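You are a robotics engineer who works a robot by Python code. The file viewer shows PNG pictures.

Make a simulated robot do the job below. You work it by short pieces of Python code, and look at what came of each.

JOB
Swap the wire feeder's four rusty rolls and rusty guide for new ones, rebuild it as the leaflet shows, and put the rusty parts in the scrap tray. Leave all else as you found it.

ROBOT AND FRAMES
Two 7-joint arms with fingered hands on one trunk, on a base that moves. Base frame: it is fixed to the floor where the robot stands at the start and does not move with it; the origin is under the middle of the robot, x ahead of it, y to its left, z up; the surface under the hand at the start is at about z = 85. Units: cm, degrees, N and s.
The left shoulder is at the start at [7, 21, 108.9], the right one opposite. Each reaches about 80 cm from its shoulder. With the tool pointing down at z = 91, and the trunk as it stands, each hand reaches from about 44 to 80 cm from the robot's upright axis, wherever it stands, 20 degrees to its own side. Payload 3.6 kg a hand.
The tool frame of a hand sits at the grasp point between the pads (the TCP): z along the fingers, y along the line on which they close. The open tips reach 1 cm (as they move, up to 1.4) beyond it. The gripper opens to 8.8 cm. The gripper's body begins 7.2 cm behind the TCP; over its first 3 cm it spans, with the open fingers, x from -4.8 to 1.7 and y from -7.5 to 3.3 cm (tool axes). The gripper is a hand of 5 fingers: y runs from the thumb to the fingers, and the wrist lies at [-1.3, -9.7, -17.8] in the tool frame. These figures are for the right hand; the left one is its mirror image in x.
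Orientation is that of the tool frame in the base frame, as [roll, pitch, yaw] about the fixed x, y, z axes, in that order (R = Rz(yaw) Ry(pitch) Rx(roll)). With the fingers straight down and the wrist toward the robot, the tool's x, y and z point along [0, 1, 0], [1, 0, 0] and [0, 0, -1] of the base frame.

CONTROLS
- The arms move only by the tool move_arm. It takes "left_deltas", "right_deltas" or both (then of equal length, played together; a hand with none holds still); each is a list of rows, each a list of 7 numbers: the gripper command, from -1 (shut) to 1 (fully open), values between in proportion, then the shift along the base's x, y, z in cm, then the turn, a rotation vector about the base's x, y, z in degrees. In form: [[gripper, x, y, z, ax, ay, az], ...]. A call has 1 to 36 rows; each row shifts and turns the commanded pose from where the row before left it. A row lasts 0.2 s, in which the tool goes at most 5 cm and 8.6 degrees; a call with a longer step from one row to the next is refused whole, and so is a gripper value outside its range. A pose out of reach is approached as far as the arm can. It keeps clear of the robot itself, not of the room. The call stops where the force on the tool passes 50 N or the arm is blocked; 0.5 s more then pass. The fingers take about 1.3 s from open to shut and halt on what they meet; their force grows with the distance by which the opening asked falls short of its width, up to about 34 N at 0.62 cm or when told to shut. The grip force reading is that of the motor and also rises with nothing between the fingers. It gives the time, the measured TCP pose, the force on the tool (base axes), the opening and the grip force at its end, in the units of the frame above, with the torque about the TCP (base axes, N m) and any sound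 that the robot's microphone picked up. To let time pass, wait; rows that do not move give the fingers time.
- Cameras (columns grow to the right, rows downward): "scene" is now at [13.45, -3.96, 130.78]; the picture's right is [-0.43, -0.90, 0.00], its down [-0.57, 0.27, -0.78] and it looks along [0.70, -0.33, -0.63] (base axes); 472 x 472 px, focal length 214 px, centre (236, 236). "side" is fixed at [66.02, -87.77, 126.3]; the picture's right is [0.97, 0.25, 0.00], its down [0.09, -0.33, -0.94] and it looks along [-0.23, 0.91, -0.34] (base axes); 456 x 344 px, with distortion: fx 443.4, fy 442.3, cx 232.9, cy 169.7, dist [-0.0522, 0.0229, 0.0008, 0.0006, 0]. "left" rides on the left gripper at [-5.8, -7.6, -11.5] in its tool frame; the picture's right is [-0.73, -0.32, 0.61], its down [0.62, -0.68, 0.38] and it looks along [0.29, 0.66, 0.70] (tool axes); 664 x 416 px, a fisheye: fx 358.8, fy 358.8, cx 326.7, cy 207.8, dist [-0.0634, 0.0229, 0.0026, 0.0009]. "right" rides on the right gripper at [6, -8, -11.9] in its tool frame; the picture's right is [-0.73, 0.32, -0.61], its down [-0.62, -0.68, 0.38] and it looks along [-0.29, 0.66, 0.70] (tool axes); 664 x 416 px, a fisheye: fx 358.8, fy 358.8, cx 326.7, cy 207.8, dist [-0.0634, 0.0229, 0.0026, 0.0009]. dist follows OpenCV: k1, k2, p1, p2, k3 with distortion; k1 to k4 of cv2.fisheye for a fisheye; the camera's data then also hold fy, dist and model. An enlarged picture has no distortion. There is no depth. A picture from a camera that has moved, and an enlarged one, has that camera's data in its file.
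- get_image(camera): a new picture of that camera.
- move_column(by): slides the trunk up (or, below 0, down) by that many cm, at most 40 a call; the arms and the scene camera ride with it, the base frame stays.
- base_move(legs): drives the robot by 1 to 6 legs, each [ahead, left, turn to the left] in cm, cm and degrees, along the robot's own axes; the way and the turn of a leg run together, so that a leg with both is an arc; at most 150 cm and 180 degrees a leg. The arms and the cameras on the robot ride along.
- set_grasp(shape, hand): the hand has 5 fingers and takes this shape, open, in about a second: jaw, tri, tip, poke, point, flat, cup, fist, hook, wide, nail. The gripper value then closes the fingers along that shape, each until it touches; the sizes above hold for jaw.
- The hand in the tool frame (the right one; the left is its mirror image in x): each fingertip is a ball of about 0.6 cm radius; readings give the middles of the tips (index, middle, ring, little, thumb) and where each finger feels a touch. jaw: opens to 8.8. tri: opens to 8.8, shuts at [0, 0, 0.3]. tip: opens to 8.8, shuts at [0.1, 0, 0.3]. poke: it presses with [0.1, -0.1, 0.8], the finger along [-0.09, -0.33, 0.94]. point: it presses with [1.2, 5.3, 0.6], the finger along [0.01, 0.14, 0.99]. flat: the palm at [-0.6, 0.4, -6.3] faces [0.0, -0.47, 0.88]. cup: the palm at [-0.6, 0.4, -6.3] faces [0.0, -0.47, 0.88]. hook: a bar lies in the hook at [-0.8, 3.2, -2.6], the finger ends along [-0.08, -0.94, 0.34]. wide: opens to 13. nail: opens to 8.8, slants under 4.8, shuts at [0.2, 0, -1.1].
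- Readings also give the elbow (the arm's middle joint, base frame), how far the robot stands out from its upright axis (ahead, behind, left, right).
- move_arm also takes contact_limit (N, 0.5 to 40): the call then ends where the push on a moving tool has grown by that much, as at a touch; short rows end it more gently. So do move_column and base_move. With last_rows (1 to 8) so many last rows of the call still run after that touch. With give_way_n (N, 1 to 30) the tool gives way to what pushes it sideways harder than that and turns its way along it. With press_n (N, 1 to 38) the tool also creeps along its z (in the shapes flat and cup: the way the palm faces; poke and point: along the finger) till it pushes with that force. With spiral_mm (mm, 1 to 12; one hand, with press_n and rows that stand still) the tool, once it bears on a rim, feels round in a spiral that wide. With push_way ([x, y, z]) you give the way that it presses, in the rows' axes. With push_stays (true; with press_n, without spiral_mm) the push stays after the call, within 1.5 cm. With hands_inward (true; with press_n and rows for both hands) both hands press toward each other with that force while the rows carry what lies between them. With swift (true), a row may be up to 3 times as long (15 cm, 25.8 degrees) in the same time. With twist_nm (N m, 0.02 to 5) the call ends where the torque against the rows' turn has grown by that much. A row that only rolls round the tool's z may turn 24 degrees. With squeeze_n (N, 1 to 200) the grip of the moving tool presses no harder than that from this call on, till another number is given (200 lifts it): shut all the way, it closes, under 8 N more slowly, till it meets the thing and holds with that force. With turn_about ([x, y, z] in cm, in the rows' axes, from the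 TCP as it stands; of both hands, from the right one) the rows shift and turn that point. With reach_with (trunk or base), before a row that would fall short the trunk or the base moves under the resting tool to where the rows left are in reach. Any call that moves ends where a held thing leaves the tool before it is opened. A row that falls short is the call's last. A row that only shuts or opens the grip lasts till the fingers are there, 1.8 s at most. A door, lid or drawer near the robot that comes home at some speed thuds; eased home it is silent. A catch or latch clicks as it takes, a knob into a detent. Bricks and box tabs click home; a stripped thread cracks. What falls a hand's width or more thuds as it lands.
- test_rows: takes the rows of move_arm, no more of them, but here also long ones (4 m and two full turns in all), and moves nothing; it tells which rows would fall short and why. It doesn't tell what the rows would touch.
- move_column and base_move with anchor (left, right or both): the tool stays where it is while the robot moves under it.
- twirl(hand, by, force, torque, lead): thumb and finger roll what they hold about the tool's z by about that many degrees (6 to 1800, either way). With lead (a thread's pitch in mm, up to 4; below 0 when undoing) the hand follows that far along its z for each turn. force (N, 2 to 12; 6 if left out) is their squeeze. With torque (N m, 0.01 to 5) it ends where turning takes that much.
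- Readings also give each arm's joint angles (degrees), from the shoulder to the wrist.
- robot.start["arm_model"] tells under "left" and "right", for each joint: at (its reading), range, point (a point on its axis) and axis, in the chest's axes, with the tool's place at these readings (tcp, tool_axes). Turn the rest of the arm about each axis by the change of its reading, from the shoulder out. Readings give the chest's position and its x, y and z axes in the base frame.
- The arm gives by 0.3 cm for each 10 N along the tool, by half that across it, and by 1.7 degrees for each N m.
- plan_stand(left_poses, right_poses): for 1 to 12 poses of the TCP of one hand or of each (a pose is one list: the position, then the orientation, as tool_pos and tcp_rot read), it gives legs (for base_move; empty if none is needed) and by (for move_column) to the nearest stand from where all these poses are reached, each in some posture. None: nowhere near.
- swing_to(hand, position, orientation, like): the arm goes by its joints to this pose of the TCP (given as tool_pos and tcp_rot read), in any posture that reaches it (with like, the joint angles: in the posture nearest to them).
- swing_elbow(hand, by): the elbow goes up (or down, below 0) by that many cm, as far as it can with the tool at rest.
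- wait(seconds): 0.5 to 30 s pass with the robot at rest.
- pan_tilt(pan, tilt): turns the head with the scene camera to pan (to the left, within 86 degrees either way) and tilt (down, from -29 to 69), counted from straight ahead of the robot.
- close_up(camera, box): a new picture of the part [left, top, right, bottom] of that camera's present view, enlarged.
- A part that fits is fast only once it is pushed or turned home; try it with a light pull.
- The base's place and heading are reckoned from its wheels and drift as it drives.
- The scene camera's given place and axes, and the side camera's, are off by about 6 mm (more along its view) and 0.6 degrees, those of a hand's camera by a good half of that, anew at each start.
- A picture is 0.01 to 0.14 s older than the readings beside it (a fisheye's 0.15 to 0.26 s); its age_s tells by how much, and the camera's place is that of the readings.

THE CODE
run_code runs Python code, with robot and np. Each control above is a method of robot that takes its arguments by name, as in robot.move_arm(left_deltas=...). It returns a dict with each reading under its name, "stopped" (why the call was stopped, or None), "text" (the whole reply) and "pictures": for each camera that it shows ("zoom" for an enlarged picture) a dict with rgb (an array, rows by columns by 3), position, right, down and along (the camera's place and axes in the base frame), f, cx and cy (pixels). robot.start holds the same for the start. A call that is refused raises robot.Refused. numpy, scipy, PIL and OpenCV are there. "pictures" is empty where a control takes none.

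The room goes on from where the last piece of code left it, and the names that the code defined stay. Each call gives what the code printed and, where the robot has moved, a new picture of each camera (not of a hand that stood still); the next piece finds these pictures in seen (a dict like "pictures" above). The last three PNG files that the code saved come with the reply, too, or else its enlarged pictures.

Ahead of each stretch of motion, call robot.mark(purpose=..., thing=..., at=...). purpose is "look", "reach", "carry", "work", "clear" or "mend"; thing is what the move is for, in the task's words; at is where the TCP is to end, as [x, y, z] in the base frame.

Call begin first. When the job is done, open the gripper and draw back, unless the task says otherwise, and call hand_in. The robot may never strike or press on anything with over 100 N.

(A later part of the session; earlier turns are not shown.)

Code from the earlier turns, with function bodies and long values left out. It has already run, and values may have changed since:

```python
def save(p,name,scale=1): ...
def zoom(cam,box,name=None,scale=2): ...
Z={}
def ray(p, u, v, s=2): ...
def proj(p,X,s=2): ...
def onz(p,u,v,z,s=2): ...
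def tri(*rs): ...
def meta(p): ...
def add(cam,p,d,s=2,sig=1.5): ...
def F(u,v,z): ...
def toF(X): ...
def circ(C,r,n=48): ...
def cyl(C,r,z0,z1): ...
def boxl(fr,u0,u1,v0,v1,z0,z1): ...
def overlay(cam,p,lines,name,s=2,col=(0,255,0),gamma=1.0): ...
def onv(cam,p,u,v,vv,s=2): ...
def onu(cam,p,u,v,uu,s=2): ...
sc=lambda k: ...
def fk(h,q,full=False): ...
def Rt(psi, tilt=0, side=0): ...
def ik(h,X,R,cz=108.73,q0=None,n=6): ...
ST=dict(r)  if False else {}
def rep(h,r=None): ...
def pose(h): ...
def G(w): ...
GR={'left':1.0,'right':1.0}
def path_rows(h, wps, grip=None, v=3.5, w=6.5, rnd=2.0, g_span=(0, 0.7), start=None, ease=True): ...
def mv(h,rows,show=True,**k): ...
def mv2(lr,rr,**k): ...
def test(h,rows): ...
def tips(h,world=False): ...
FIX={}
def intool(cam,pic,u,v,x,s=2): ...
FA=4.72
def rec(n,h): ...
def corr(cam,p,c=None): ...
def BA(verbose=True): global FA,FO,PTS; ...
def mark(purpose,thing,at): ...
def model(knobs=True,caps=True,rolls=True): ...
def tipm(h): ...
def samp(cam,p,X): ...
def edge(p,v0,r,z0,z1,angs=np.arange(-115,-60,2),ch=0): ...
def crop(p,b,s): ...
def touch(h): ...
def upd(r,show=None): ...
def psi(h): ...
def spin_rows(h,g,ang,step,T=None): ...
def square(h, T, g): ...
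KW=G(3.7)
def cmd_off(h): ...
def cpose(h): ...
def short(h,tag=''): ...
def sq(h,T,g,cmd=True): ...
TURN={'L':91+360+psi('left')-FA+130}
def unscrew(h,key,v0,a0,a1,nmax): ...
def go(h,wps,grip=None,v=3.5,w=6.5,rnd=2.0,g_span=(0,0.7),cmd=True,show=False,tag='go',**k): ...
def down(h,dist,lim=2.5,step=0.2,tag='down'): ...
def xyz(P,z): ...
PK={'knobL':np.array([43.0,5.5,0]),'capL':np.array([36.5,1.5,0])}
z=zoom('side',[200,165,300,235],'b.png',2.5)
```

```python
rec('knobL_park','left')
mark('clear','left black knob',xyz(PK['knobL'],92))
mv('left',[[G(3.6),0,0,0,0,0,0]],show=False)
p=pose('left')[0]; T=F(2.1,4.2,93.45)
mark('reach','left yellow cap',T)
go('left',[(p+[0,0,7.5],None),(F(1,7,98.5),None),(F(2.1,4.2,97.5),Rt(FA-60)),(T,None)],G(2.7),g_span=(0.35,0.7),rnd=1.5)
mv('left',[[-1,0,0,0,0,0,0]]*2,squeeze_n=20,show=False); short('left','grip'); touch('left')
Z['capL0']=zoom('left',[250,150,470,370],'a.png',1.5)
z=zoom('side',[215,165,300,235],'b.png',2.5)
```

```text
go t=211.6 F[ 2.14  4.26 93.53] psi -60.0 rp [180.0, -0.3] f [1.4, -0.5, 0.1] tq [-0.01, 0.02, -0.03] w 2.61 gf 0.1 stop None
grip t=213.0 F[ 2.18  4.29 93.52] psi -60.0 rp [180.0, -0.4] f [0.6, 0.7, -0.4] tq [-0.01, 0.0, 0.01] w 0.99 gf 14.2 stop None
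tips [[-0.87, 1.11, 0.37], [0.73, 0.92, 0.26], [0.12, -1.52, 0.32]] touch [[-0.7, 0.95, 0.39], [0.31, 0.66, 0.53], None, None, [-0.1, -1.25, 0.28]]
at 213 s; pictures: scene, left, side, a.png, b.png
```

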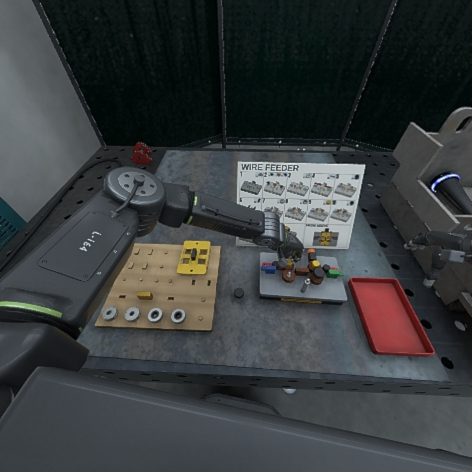

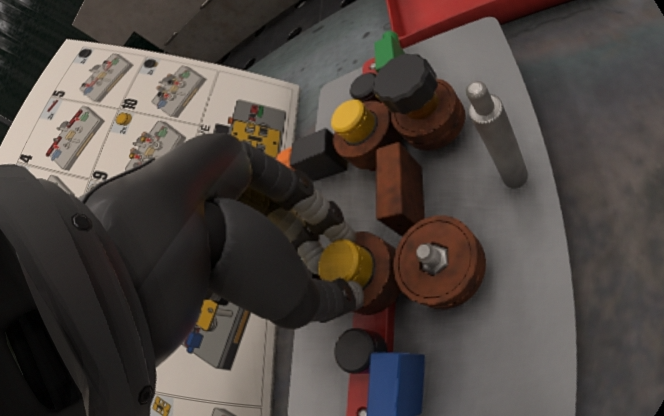

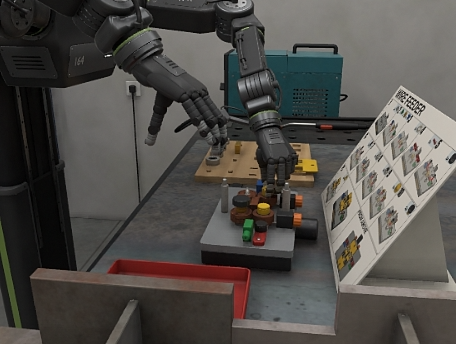

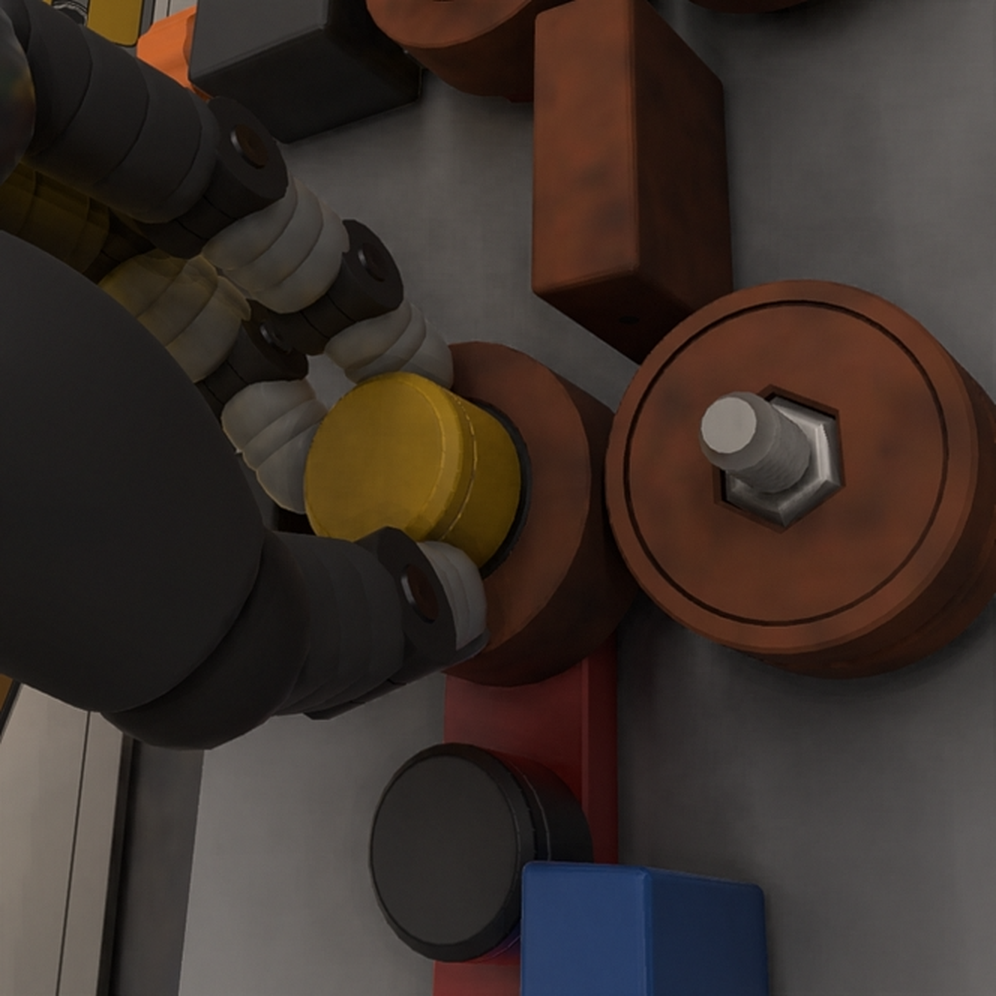

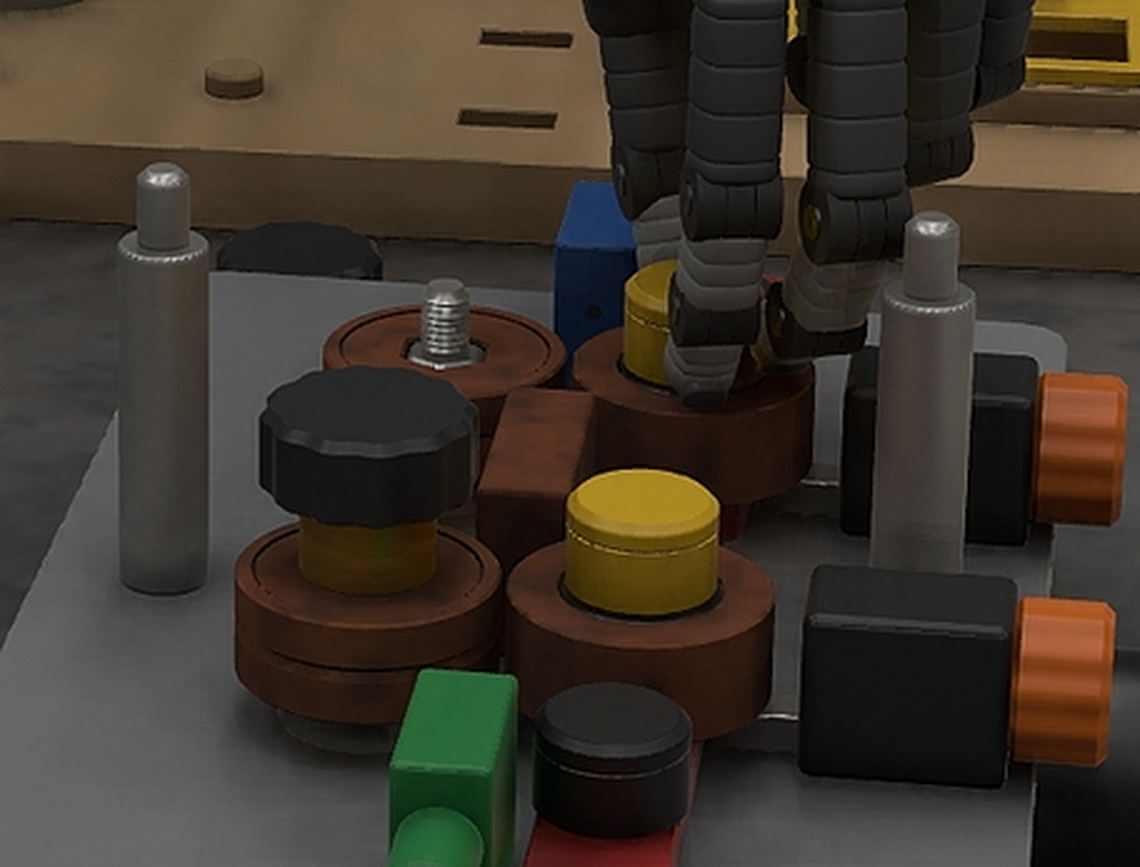

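```python
rec('capL','left'); Z['hexL']=zoom('left',[390,220,480,310])
mark('work','left yellow cap',pose('left')[0]+[0,0,1.5])
mv('left',[[-1,0,0,0.15,0,0,0]]*6+[[-1,0,0,0.2,0,0,0]]*3,contact_limit=15,show=False); short('left','pull'); touch('left')
Z['capL1']=zoom('left',[250,150,470,370],'a.png',1.5)
z=zoom('side',[215,165,300,235],'b.png',2.5)
```

```text
pull t=215.2 F[ 2.35  4.15 95.02] psi -60.0 rp [180.0, -0.4] f [-0.4, -0.1, 0.1] tq [-0.03, -0.02, 0.0] w 0.93 gf 14.1 stop None
   | heard: pop
tips [[-0.97, 1.24, 0.38], [0.73, 0.92, 0.26], [0.08, -1.38, 0.16]] touch [[-0.77, 1.04, 0.42], [0.41, 0.61, 0.28], None, None, [0.02, -0.95, 0.19]]
at 215 s; pictures: scene, left, side, a.png, b.png
```

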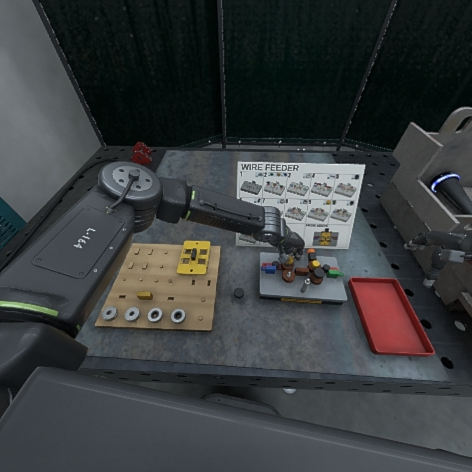

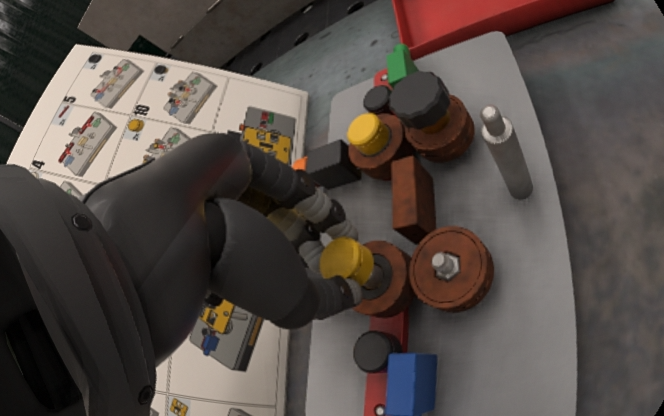

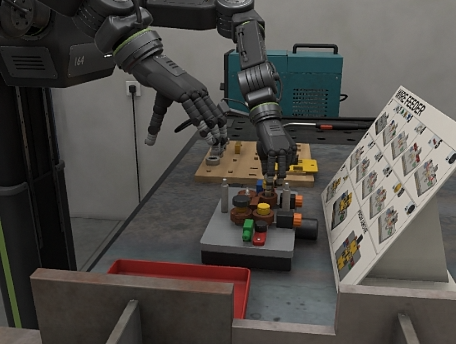

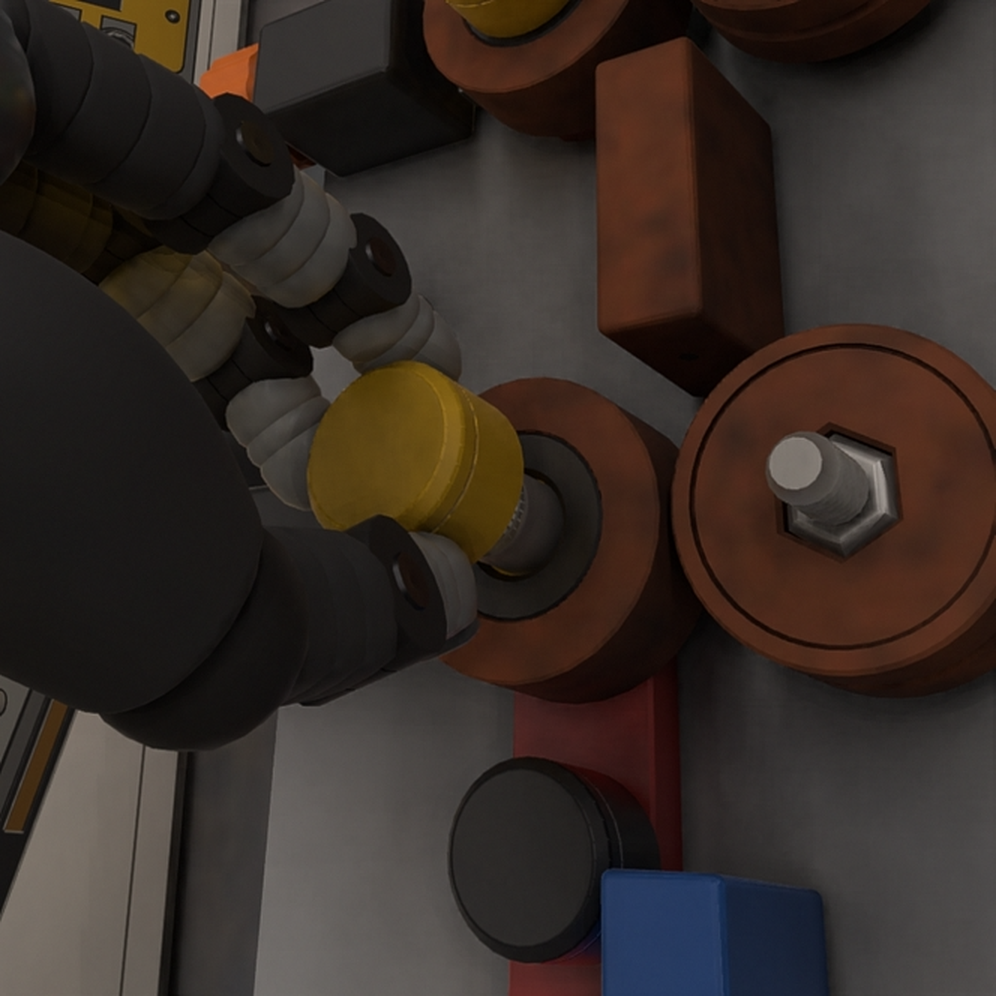

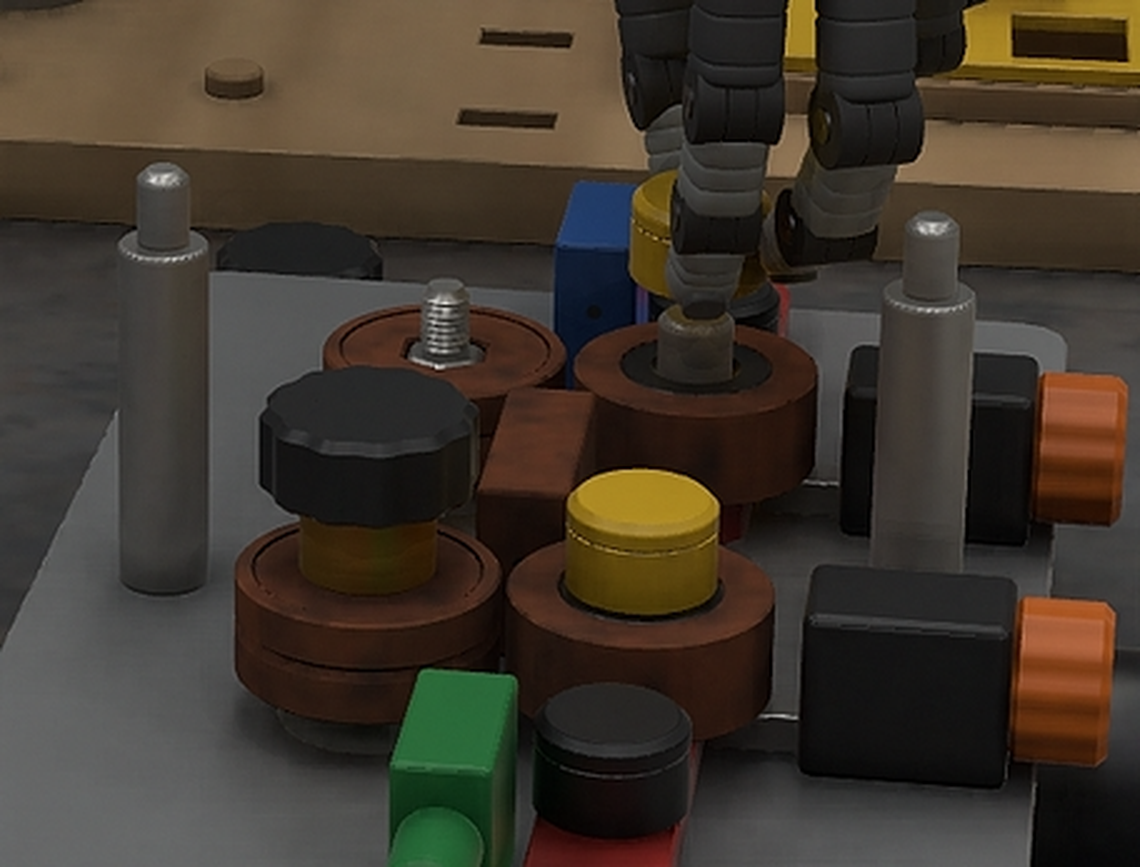

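```python
mark('carry','left yellow cap',xyz(PK['capL'],86.6))
go('left',[(F(2.2,4.4,99),None),(F(-3,8,99),None),(xyz(PK['capL'],95),None),(xyz(PK['capL'],87.5),None)],rnd=1.8)
down('left',1.8); touch('left'); rec('capL_park','left')
Z['pk1']=zoom('left',[250,150,470,370],'a.png',1.5)
for a0,a1 in [(-2,130),(10,140)]:
    rows=path_rows('right',[(F(-2,-6,101),Rt(FA+a0)),(F(-2,-4.2,94.7),None)],KW)
    test('right',rows+spin_rows('right',KW,a1-a0,13))
```

```text
go t=218.2 F[-13.65  15.5   87.63] psi -60.0 rp [-179.9, -0.4] f [-0.4, -0.2, -0.7] tq [-0.02, -0.01, -0.02] w 0.91 gf 9.1 stop None
down t=220.3 F[-13.67  15.54  86.46] psi -60.0 rp [-179.9, -0.4] f [0.4, -0.1, -0.4] tq [0.03, -0.01, -0.01] w 0.72 gf 12.2 stop stopped in row 8 (left hand): the force on the tool changed by as much as was asked; the commanded pose now lies on the row's line, as far along as the tool got
tips [[-0.78, 1.18, 0.47], [0.77, 0.16, -0.07], [0.28, -1.1, 0.2]] touch [[-0.86, 1.04, 0.5], None, None, None, [0.0, -0.79, 0.25]]
TEST 21 right hand would fall short: row 9, 10, 16, 17, 18, 19, 20, 21 (row 9: joint 1, 2 at its end (1 is at the shoulder); short by 1.0 cm and 0.0 degrees; another posture of the arm reaches the last pose; with reach_with the robot looks for a place from which the rows are in reach)
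right fingertips at the last pose, as now bent (base frame): [[45.8, -14.0, 94.6], [46.8, -12.9, 94.5], [47.8, -11.9, 94.8], [48.8, -11.1, 96.4], [53.2, -20.6, 94.7]]
TEST 20 right hand would fall short: row 14, 15, 16, 17, 18, 19, 20 (row 14: joint 1, 2 at its end (1 is at the shoulder); short by 0.2 cm and 3.0 degrees; another posture of the arm reaches the last pose; with reach_with the robot looks for a place from which the rows are in reach)
right fingertips at the last pose, as now bent (base frame): [[45.4, -14.7, 94.6], [46.1, -13.5, 94.5], [46.9, -12.3, 94.8], [47.8, -11.4, 96.4], [53.7, -20.0, 94.7]]
at 220 s; pictures: scene, left, side, a.png
```

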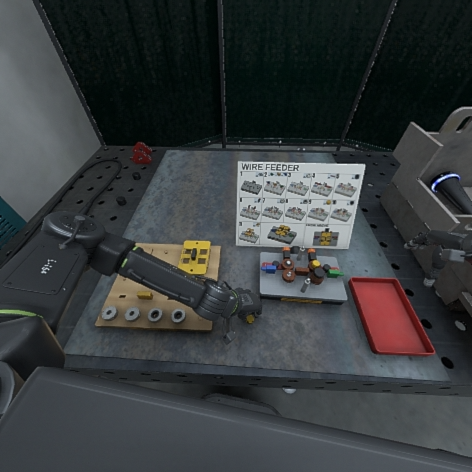

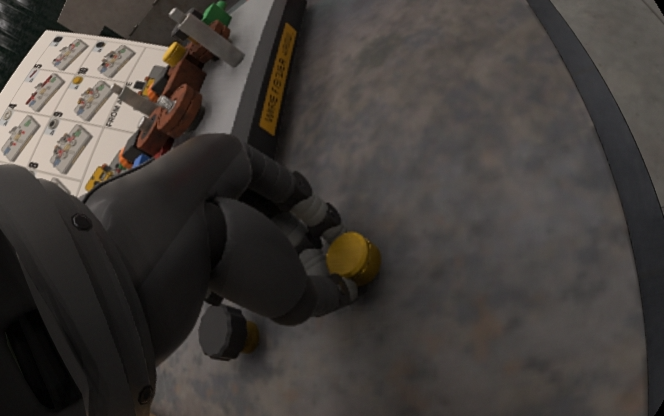

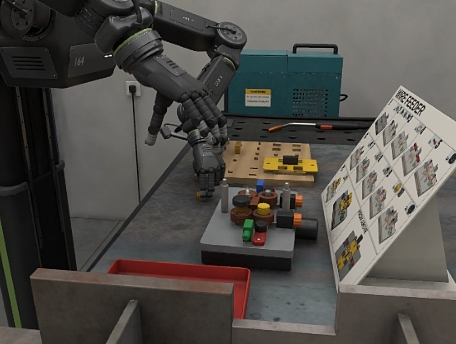

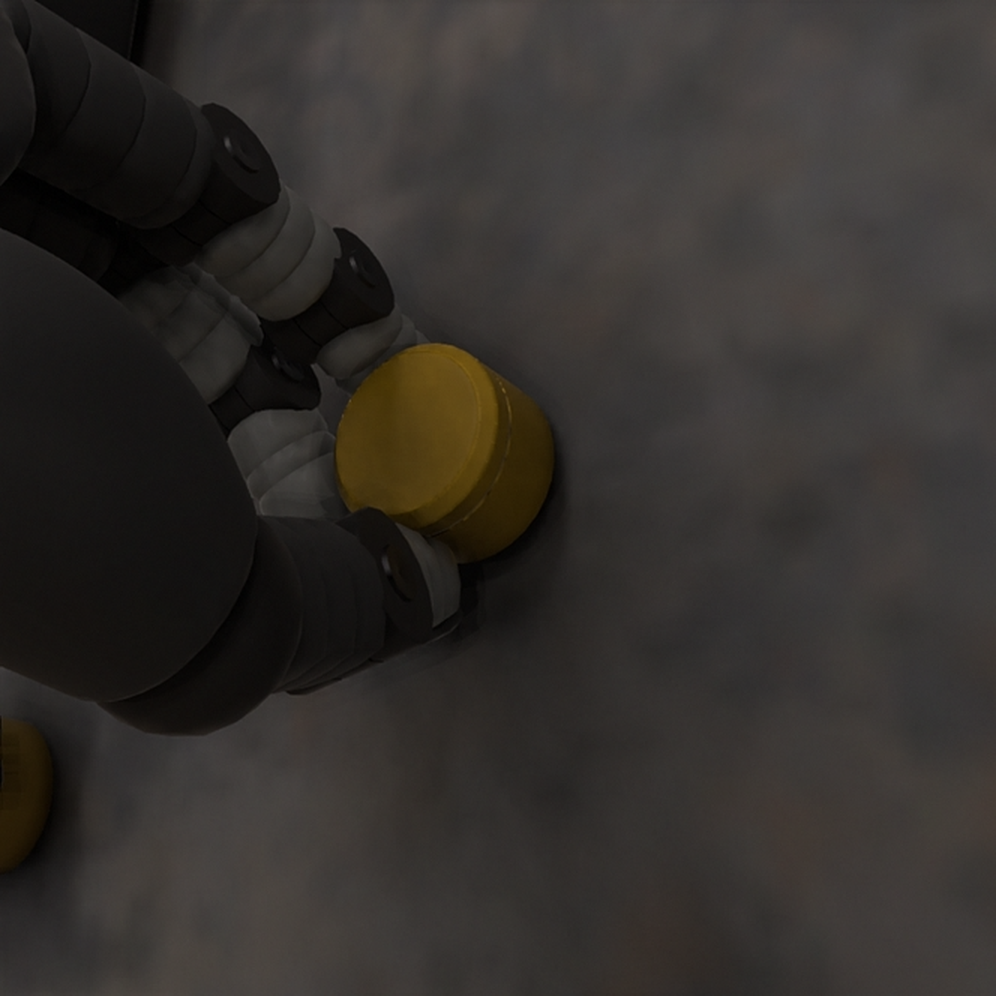

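```python
cz=ST['chest position'][2]; CH=np.array(ST['chest position'])
q0=np.array(ST['right_joint angles'])
for X,ps in [(F(-2,-6,108),0),(F(-2,-8,110),30),([45,-30,110],20)]:
    e,mg,q1=ik('right',X,Rt(FA+ps),cz,q0=[70,50,-100,100,50,-45,60],n=1)
    print('target',np.array(X),ps,e,mg,q1.round(0))
    for s in np.linspace(0,1,7):
        T,A,pts=fk('right',q0+(q1-q0)*s,True); print('  ',round(s,2),T+CH,'z',A[:,2],'elbow',pts[3]+CH)
sc0=robot.get_image(camera='scene')['pictures']['scene']
zoom('scene',[340,100,472,300],'a.png',2)
print(onz(corr('scene',sc0),396,205,85.4,1), onz(corr('scene',sc0),455,275,85.4,1))
```

```text
target [ 49.93 -19.02 108.  ] 0 0.023388182699689244 20.398631709769887 [ 113.   55. -121.  124.   57.  -58.   75.]
   0.0 [ 45.5  -33.95 109.85] z [ 0.  0. -1.] elbow [ 13.61 -47.28 142.45]
   0.17 [ 43.98 -38.44 109.09] z [ 0.05  0.12 -0.99] elbow [  8.42 -50.2  137.59]
   0.33 [ 43.93 -36.9  106.5 ] z [ 0.07  0.28 -0.96] elbow [  7.44 -51.67 131.37]
   0.5 [ 45.5 -31.1 104.7] z [ 0.04  0.39 -0.92] elbow [ 10.56 -51.69 126.44]
   0.67 [ 47.22 -24.1  104.66] z [-0.02  0.39 -0.92] elbow [ 16.22 -50.4  124.92]
   0.83 [ 48.44 -19.23 105.78] z [-0.05  0.26 -0.96] elbow [ 22.03 -48.05 127.63]
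   1.0 [ 50.01 -19.   108.  ] z [-0. -0. -1.] elbow [ 25.59 -44.88 134.02]
target [ 50.1  -21.01 110.  ] 30 6.748837811792648e-14 25.0 [ 87.  66. -86. 117.  78. -56.  19.]
   0.0 [ 45.5  -33.95 109.85] z [ 0.  0. -1.] elbow [ 13.61 -47.28 142.45]
   0.17 [ 44.71 -38.37 110.23] z [ 0.04  0.04 -1.  ] elbow [  9.22 -49.76 138.66]
   0.33 [ 44.5  -38.95 108.97] z [ 0.05  0.11 -0.99] elbow [  7.51 -51.29 133.67]
   0.5 [ 45.52 -36.17 107.56] z [ 0.03  0.18 -0.98] elbow [  8.68 -51.84 128.91]
   0.67 [ 47.28 -31.22 107.17] z [ 0.    0.2  -0.98] elbow [ 12.22 -51.42 125.69]
   0.83 [ 48.97 -25.64 108.09] z [-0.02  0.14 -0.99] elbow [ 17.12 -50.11 124.95]
   1.0 [ 50.18 -20.98 110.  ] z [-0. -0. -1.] elbow [ 22.05 -48.03 127.04]
target [ 45 -30 110] 20 0.004509548823173174 19.22139676187149 [ 97.  85. -97. 125.  80. -54.  18.]
   0.0 [ 45.5  -33.95 109.85] z [ 0.  0. -1.] elbow [ 13.61 -47.28 142.45]
   0.17 [ 43.95 -38.88 110.95] z [ 0.03 -0.   -1.  ] elbow [  8.73 -49.16 140.19]
   0.33 [ 42.67 -40.6  110.44] z [ 0.04  0.03 -1.  ] elbow [  5.81 -50.55 136.53]
   0.5 [ 42.44 -39.53 109.34] z [ 0.03  0.08 -1.  ] elbow [  5.14 -51.44 132.54]
   0.67 [ 43.13 -36.6  108.66] z [ 0.02  0.11 -0.99] elbow [  6.51 -51.85 129.28]
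   0.83 [ 44.18 -33.   108.89] z [ 0.    0.09 -1.  ] elbow [  9.27 -51.83 127.59]
   1.0 [ 45.08 -29.97 110.  ] z [-0. -0. -1.] elbow [ 12.48 -51.43 127.91]
[ 98.75 -58.24  85.4 ] [ 62.93 -66.32  85.4 ]
at 220 s; pictures: a.png
```

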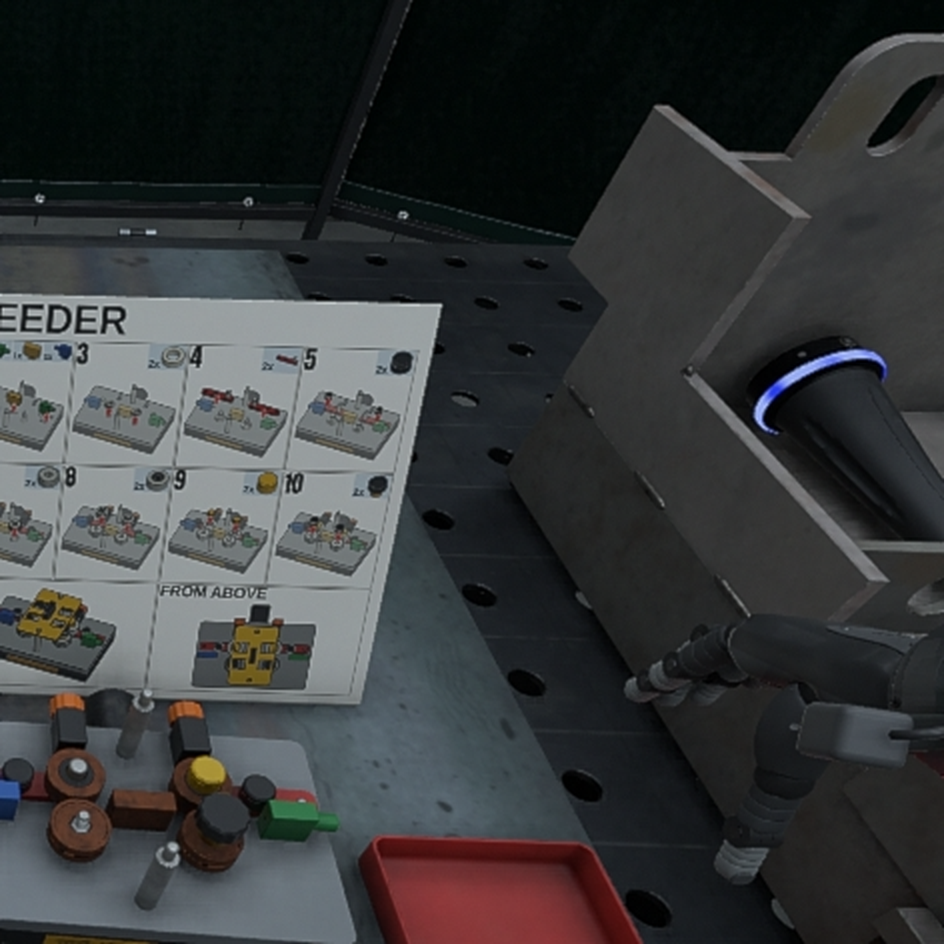

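```python
mark('clear','left yellow cap',[37.0,33.2,97])
mv('left',[[G(3.2),0,0,0,0,0,0]],show=False)
p=pose('left')[0]
rows=path_rows('left',[(p+[0,0,8],None),([37.5,20,98],Rt(-20)),([37.0,33.2,97],Rt(7.7))],G(3.0),start=cpose('left'))
t=test('left',rows)
if 'every row' in t: mv('left',rows,show=False); short('left')
mark('reach','right black knob',F(-2,-4.2,94.7))
upd(robot.set_grasp(shape='tri',hand='right')); GR['right']=1.0
X=F(-2,-5,105); R=Rt(FA+10)
e,mg,q1=ik('right',X,R,cz,q0=[90,50,-100,110,50,-45,60],n=1); print(q1.round(0),mg)
upd(robot.swing_to(hand='right',position=[float(x) for x in X],orientation=[float(x) for x in R.as_euler('xyz',degrees=True)],like=[float(x) for x in q1]),'right')
for a0,a1 in [(-2,130),(5,140)]:
    rows=path_rows('right',[(F(-2,-4.2,99),Rt(FA+a0)),(F(-2,-4.2,94.7),None)],KW)
    test('right',rows+spin_rows('right',KW,a1-a0,13))
Z['r3']=zoom('right',[100,150,400,416],'a.png',2)
Z['l4']=zoom('left',[230,216,430,416],'b.png',2)
```

```text
TEST 14 every row is in reach
left fingertips at the last pose, as now bent (base frame): [[39.2, 32.8, 96.7], [39.0, 34.3, 96.7], [36.1, 35.2, 101.7], [35.9, 36.1, 102.2], [34.7, 32.9, 96.8]]
 t=226.0 F[-10.4   47.21  97.1 ] psi 2.6 rp [-179.8, -0.3] f [-0.5, 0.3, 0.3] tq [0.01, 0.02, 0.02] w 3.19 gf 0.1 stop None
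[  99.   58. -110.  122.   54.  -55.   62.] 22.04701884203685
t=230.9 right pos [ 49.89 -18.   104.9 ] F[-1.95 -4.98] rot [-180.0, 0.1, 104.8] f [-0.3, 0.2, 0.3] tq [0.0, 0.02, 0.07] w 8.62 gf 0.1 q [100.4, 58.2, -111.7, 122.4, 54.1, -54.9, 63.1] stop=None
TEST 18 every row is in reach
right fingertips at the last pose, as now bent (base frame): [[45.8, -14.3, 94.6], [46.7, -13.2, 94.5], [51.6, -16.2, 99.4], [52.4, -15.6, 100.0], [53.3, -20.8, 94.7]]
TEST 17 every row is in reach
right fingertips at the last pose, as now bent (base frame): [[45.3, -15.0, 94.6], [46.0, -13.8, 94.5], [51.4, -15.9, 99.4], [52.1, -15.1, 100.0], [53.8, -20.1, 94.7]]
at 231 s; pictures: scene, right, left, side, a.png, b.png
```

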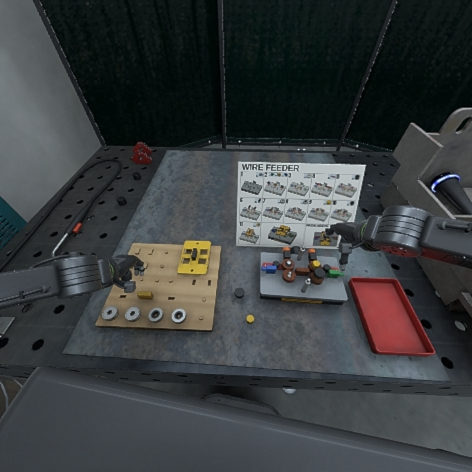

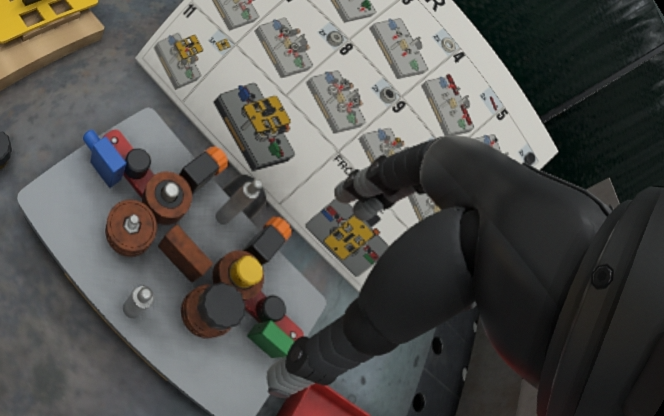

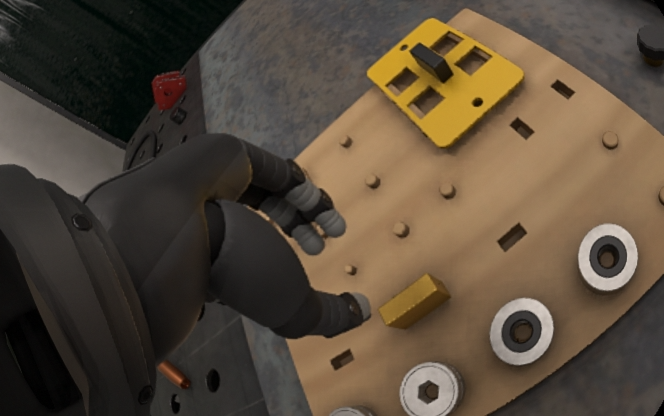

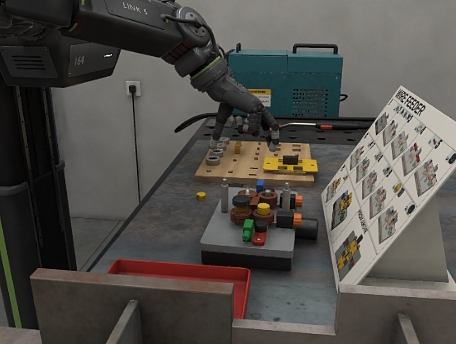

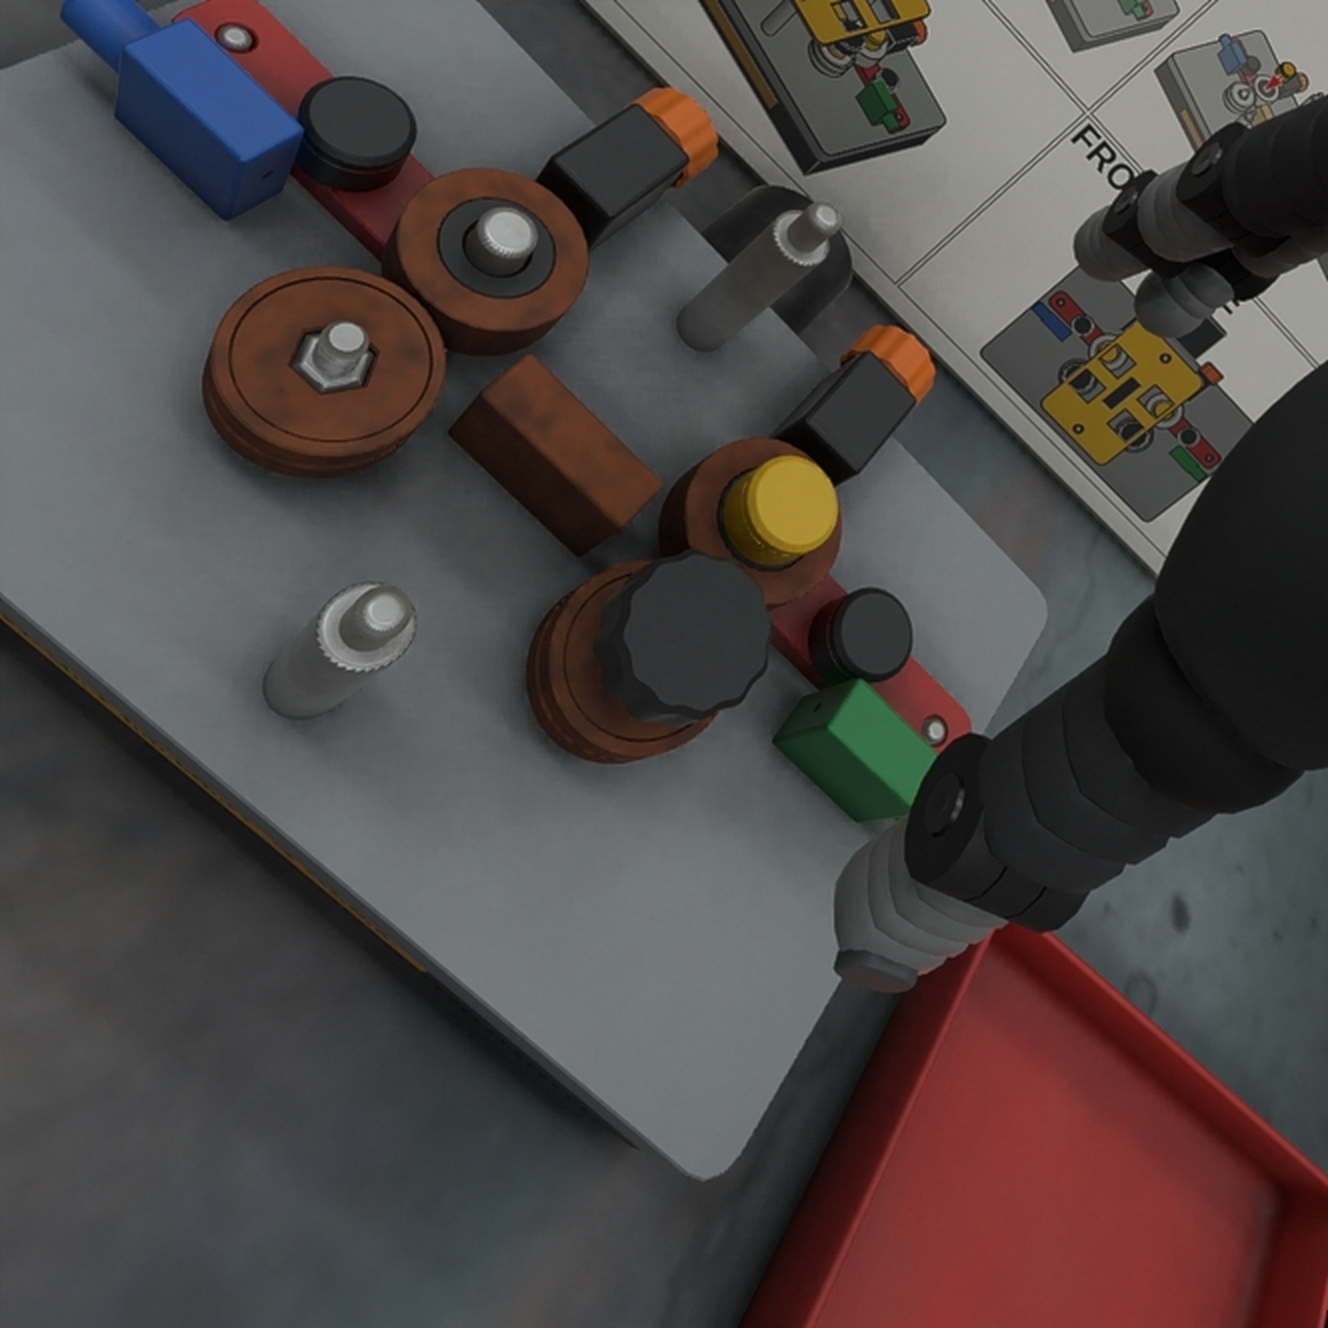

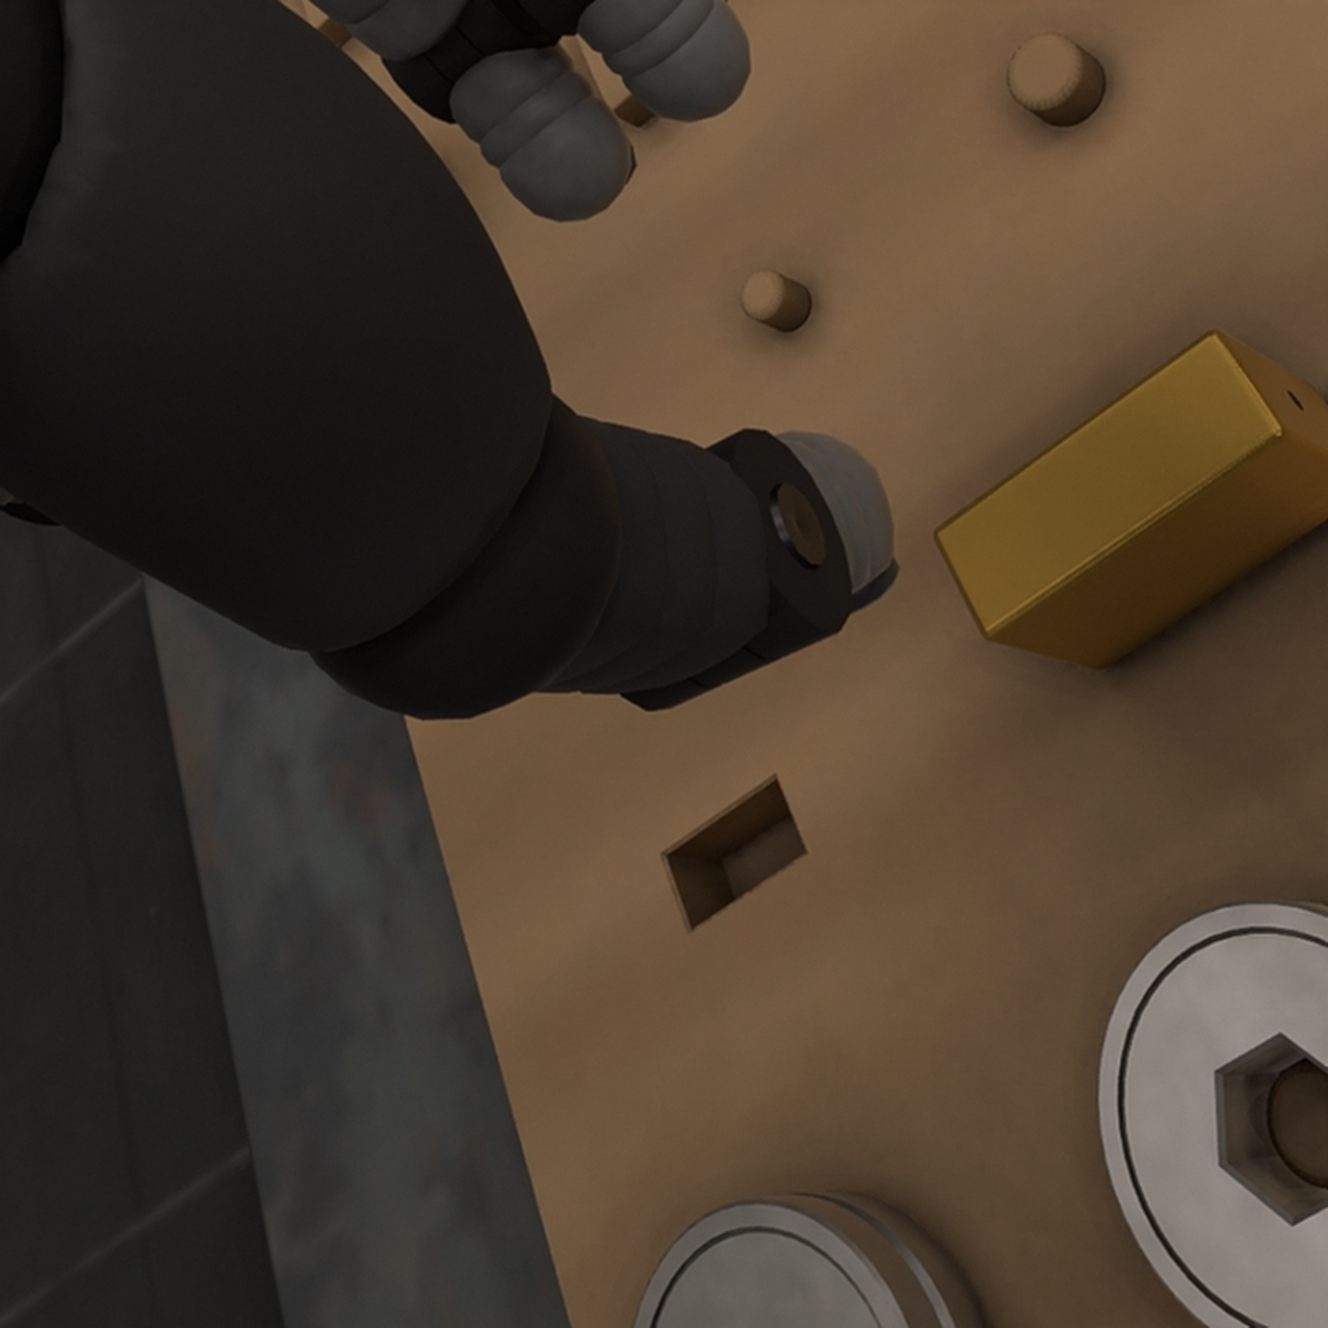

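```python
add('right',Z['r3'],dict(fpin=(384,611),rpin=(823,216),lap=(235,37),rap=(935,731),lbc=(358,121),rbc=(876,634),ycR=(794,503),knR=(696,634),ogRL=(531,354),ogRR=(664,487),ogFR=(619,530),ogFL=(482,394),studL=(344,338)))
add('left',Z['capL0'],dict(studL=(728,425)),s=1.5); add('left',Z['capL1'],dict(studL=(795,463)),s=1.5)
add('left',Z['knL3'],dict(fpin=(652,839)),s=1.5,sig=2); add('left',Z['knL2'],dict(fpin=(777,152)),s=1.5,sig=2); add('left',Z['knL7'],dict(fpin=(851,553)),s=1.5,sig=2)
add('left',Z['l4'],dict(pegC1=(763,296),pegB2=(1043,71),gTrr=(1216,330),gTfr=(1283,432),gTfl=(987,639),gTrl=(933,535)),sig=2)
P=BA()
for n in ['knR','ycR','studL','fpin','rpin','gTrr','gTfr','gTfl','gTrl','P2']: print(n,P[n],toF(P[n]))
T=F(-2,-4.2,94.75)
go('right',[(F(-2,-4.2,99),Rt(FA+2)),(T,None)],KW,g_span=(0,0.6))
z=zoom('right',[200,150,420,370]); overlay('right',z,model()+tipm('right'),'a.png',1.5,gamma=0.7)
```

```text
rms 0.6719329997341037 FO [ 51.41 -12.82  96.76] FA 5.032954381582641
scene [-0.25  0.01 -1.07 -0.59  0.24 -0.13 -0.71]
side [ 0.22 -0.09  0.58  0.19  0.12 -0.29 -0.68]
left [-0.06  0.32 -1.24  0.16  0.08  0.47 -0.16]
right [-0.39 -0.06  0.04  0.51  0.18 -0.17  0.09]
  big side LFfr [-4.51 -0.86]
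  big left t1i [14.11 -4.99]
knR [ 49.78 -17.19  94.94] [-2.01 -4.21 94.94]
ycR [ 53.77 -16.83  93.83] [ 2.   -4.2  93.83]
studL [48.99 -8.82 93.63] [-2.06  4.2  93.63]
fpin [ 45.66 -13.35  96.77] [-5.78 -0.02 96.77]
rpin [ 57.17 -12.29  96.75] [ 5.78  0.02 96.75]
gTrr [37.71 31.41 89.84] [-9.77 45.26 89.84]
gTfr [36.42 31.24 89.86] [-11.07  45.21  89.86]
gTfl [35.91 35.1  89.82] [-11.24  49.09  89.82]
gTrl [37.2  35.31 89.8 ] [-9.93 49.19 89.8 ]
P2 [32.76 21.2  88.73] [-15.6   35.53  88.73]
go t=232.6 F[-1.99 -4.24 94.92] psi 2.2 rp [-179.6, 0.1] f [-0.6, 0.2, -0.3] tq [0.0, 0.02, 0.06] w 3.49 gf 0.1 stop None
at 233 s; pictures: scene, right, side, a.png
```

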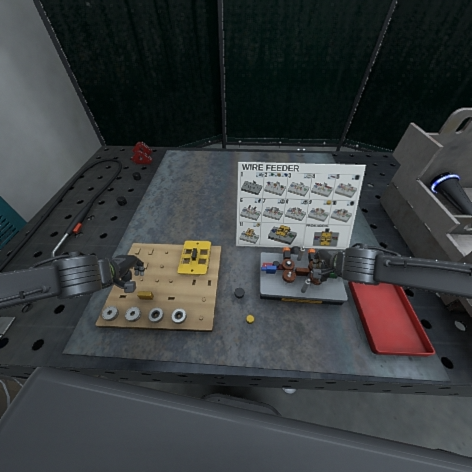

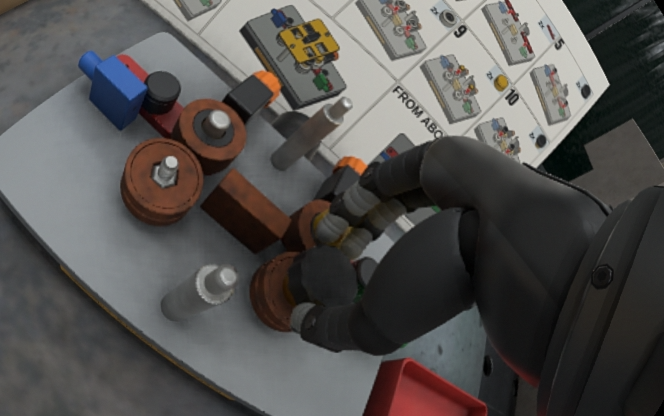

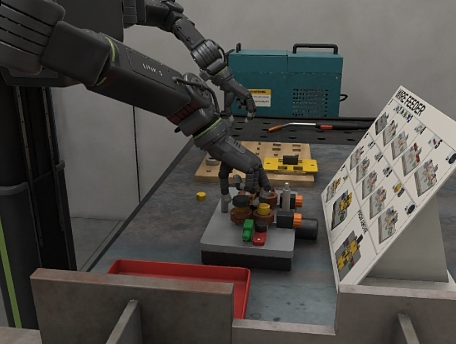

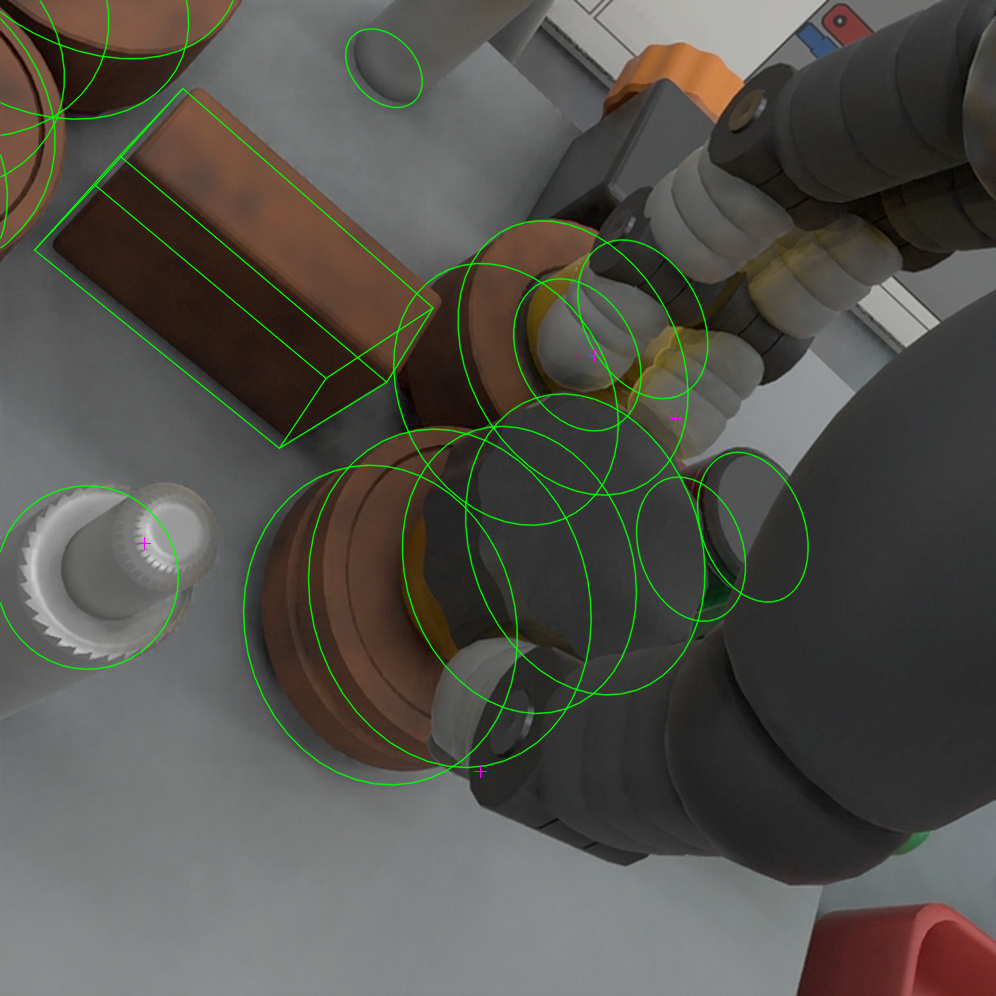

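```python
mark('work','right black knob',F(-2,-4.2,94.75))
mv('right',[[KW,0,0,-0.15,0,0,0],[-1,0,0,0,0,0,0]],squeeze_n=16,show=False); short('right','grip'); touch('right')
Z['knR0']=zoom('right',[100,80,420,400],'a.png',2); tw=tips('right',True); FIX.update(t2i=tw[0],t2m=tw[1])
rec('knobR','right'); s0=psi('right')
mv('right',[[-1,0,0,0,0,0,2]]*6,twist_nm=0.1,show=False); short('right','loosen'); touch('right')
TURN['R']=psi('right')-s0
```

```text
grip t=234.2 F[-1.98 -3.94 94.58] psi 2.3 rp [-179.6, 0.1] f [-1.3, 2.2, -0.1] tq [0.0, -0.01, 0.02] w 2.15 gf 13.0 stop None
tips [[0.73, 1.49, 0.37], [-0.79, 1.69, 0.29], [0.12, -2.01, 0.23]] touch [[0.47, 1.33, 0.38], [-0.68, 1.35, 0.24], None, None, [-0.18, -1.73, 0.27]]
loosen t=235.8 F[-1.93 -3.94 94.59] psi 13.9 rp [180.0, 0.3] f [-3.7, 2.0, 0.2] tq [-0.07, 0.03, -0.07] w 2.23 gf 16.5 stop None
tips [[0.85, 1.35, 0.28], [-0.78, 1.56, 0.31], [0.13, -2.12, 0.18]] touch [[0.54, 1.16, 0.37], [-0.6, 1.23, 0.26], None, None, [0.05, -1.77, 0.2]]
at 236 s; pictures: scene, right, side, a.png
```

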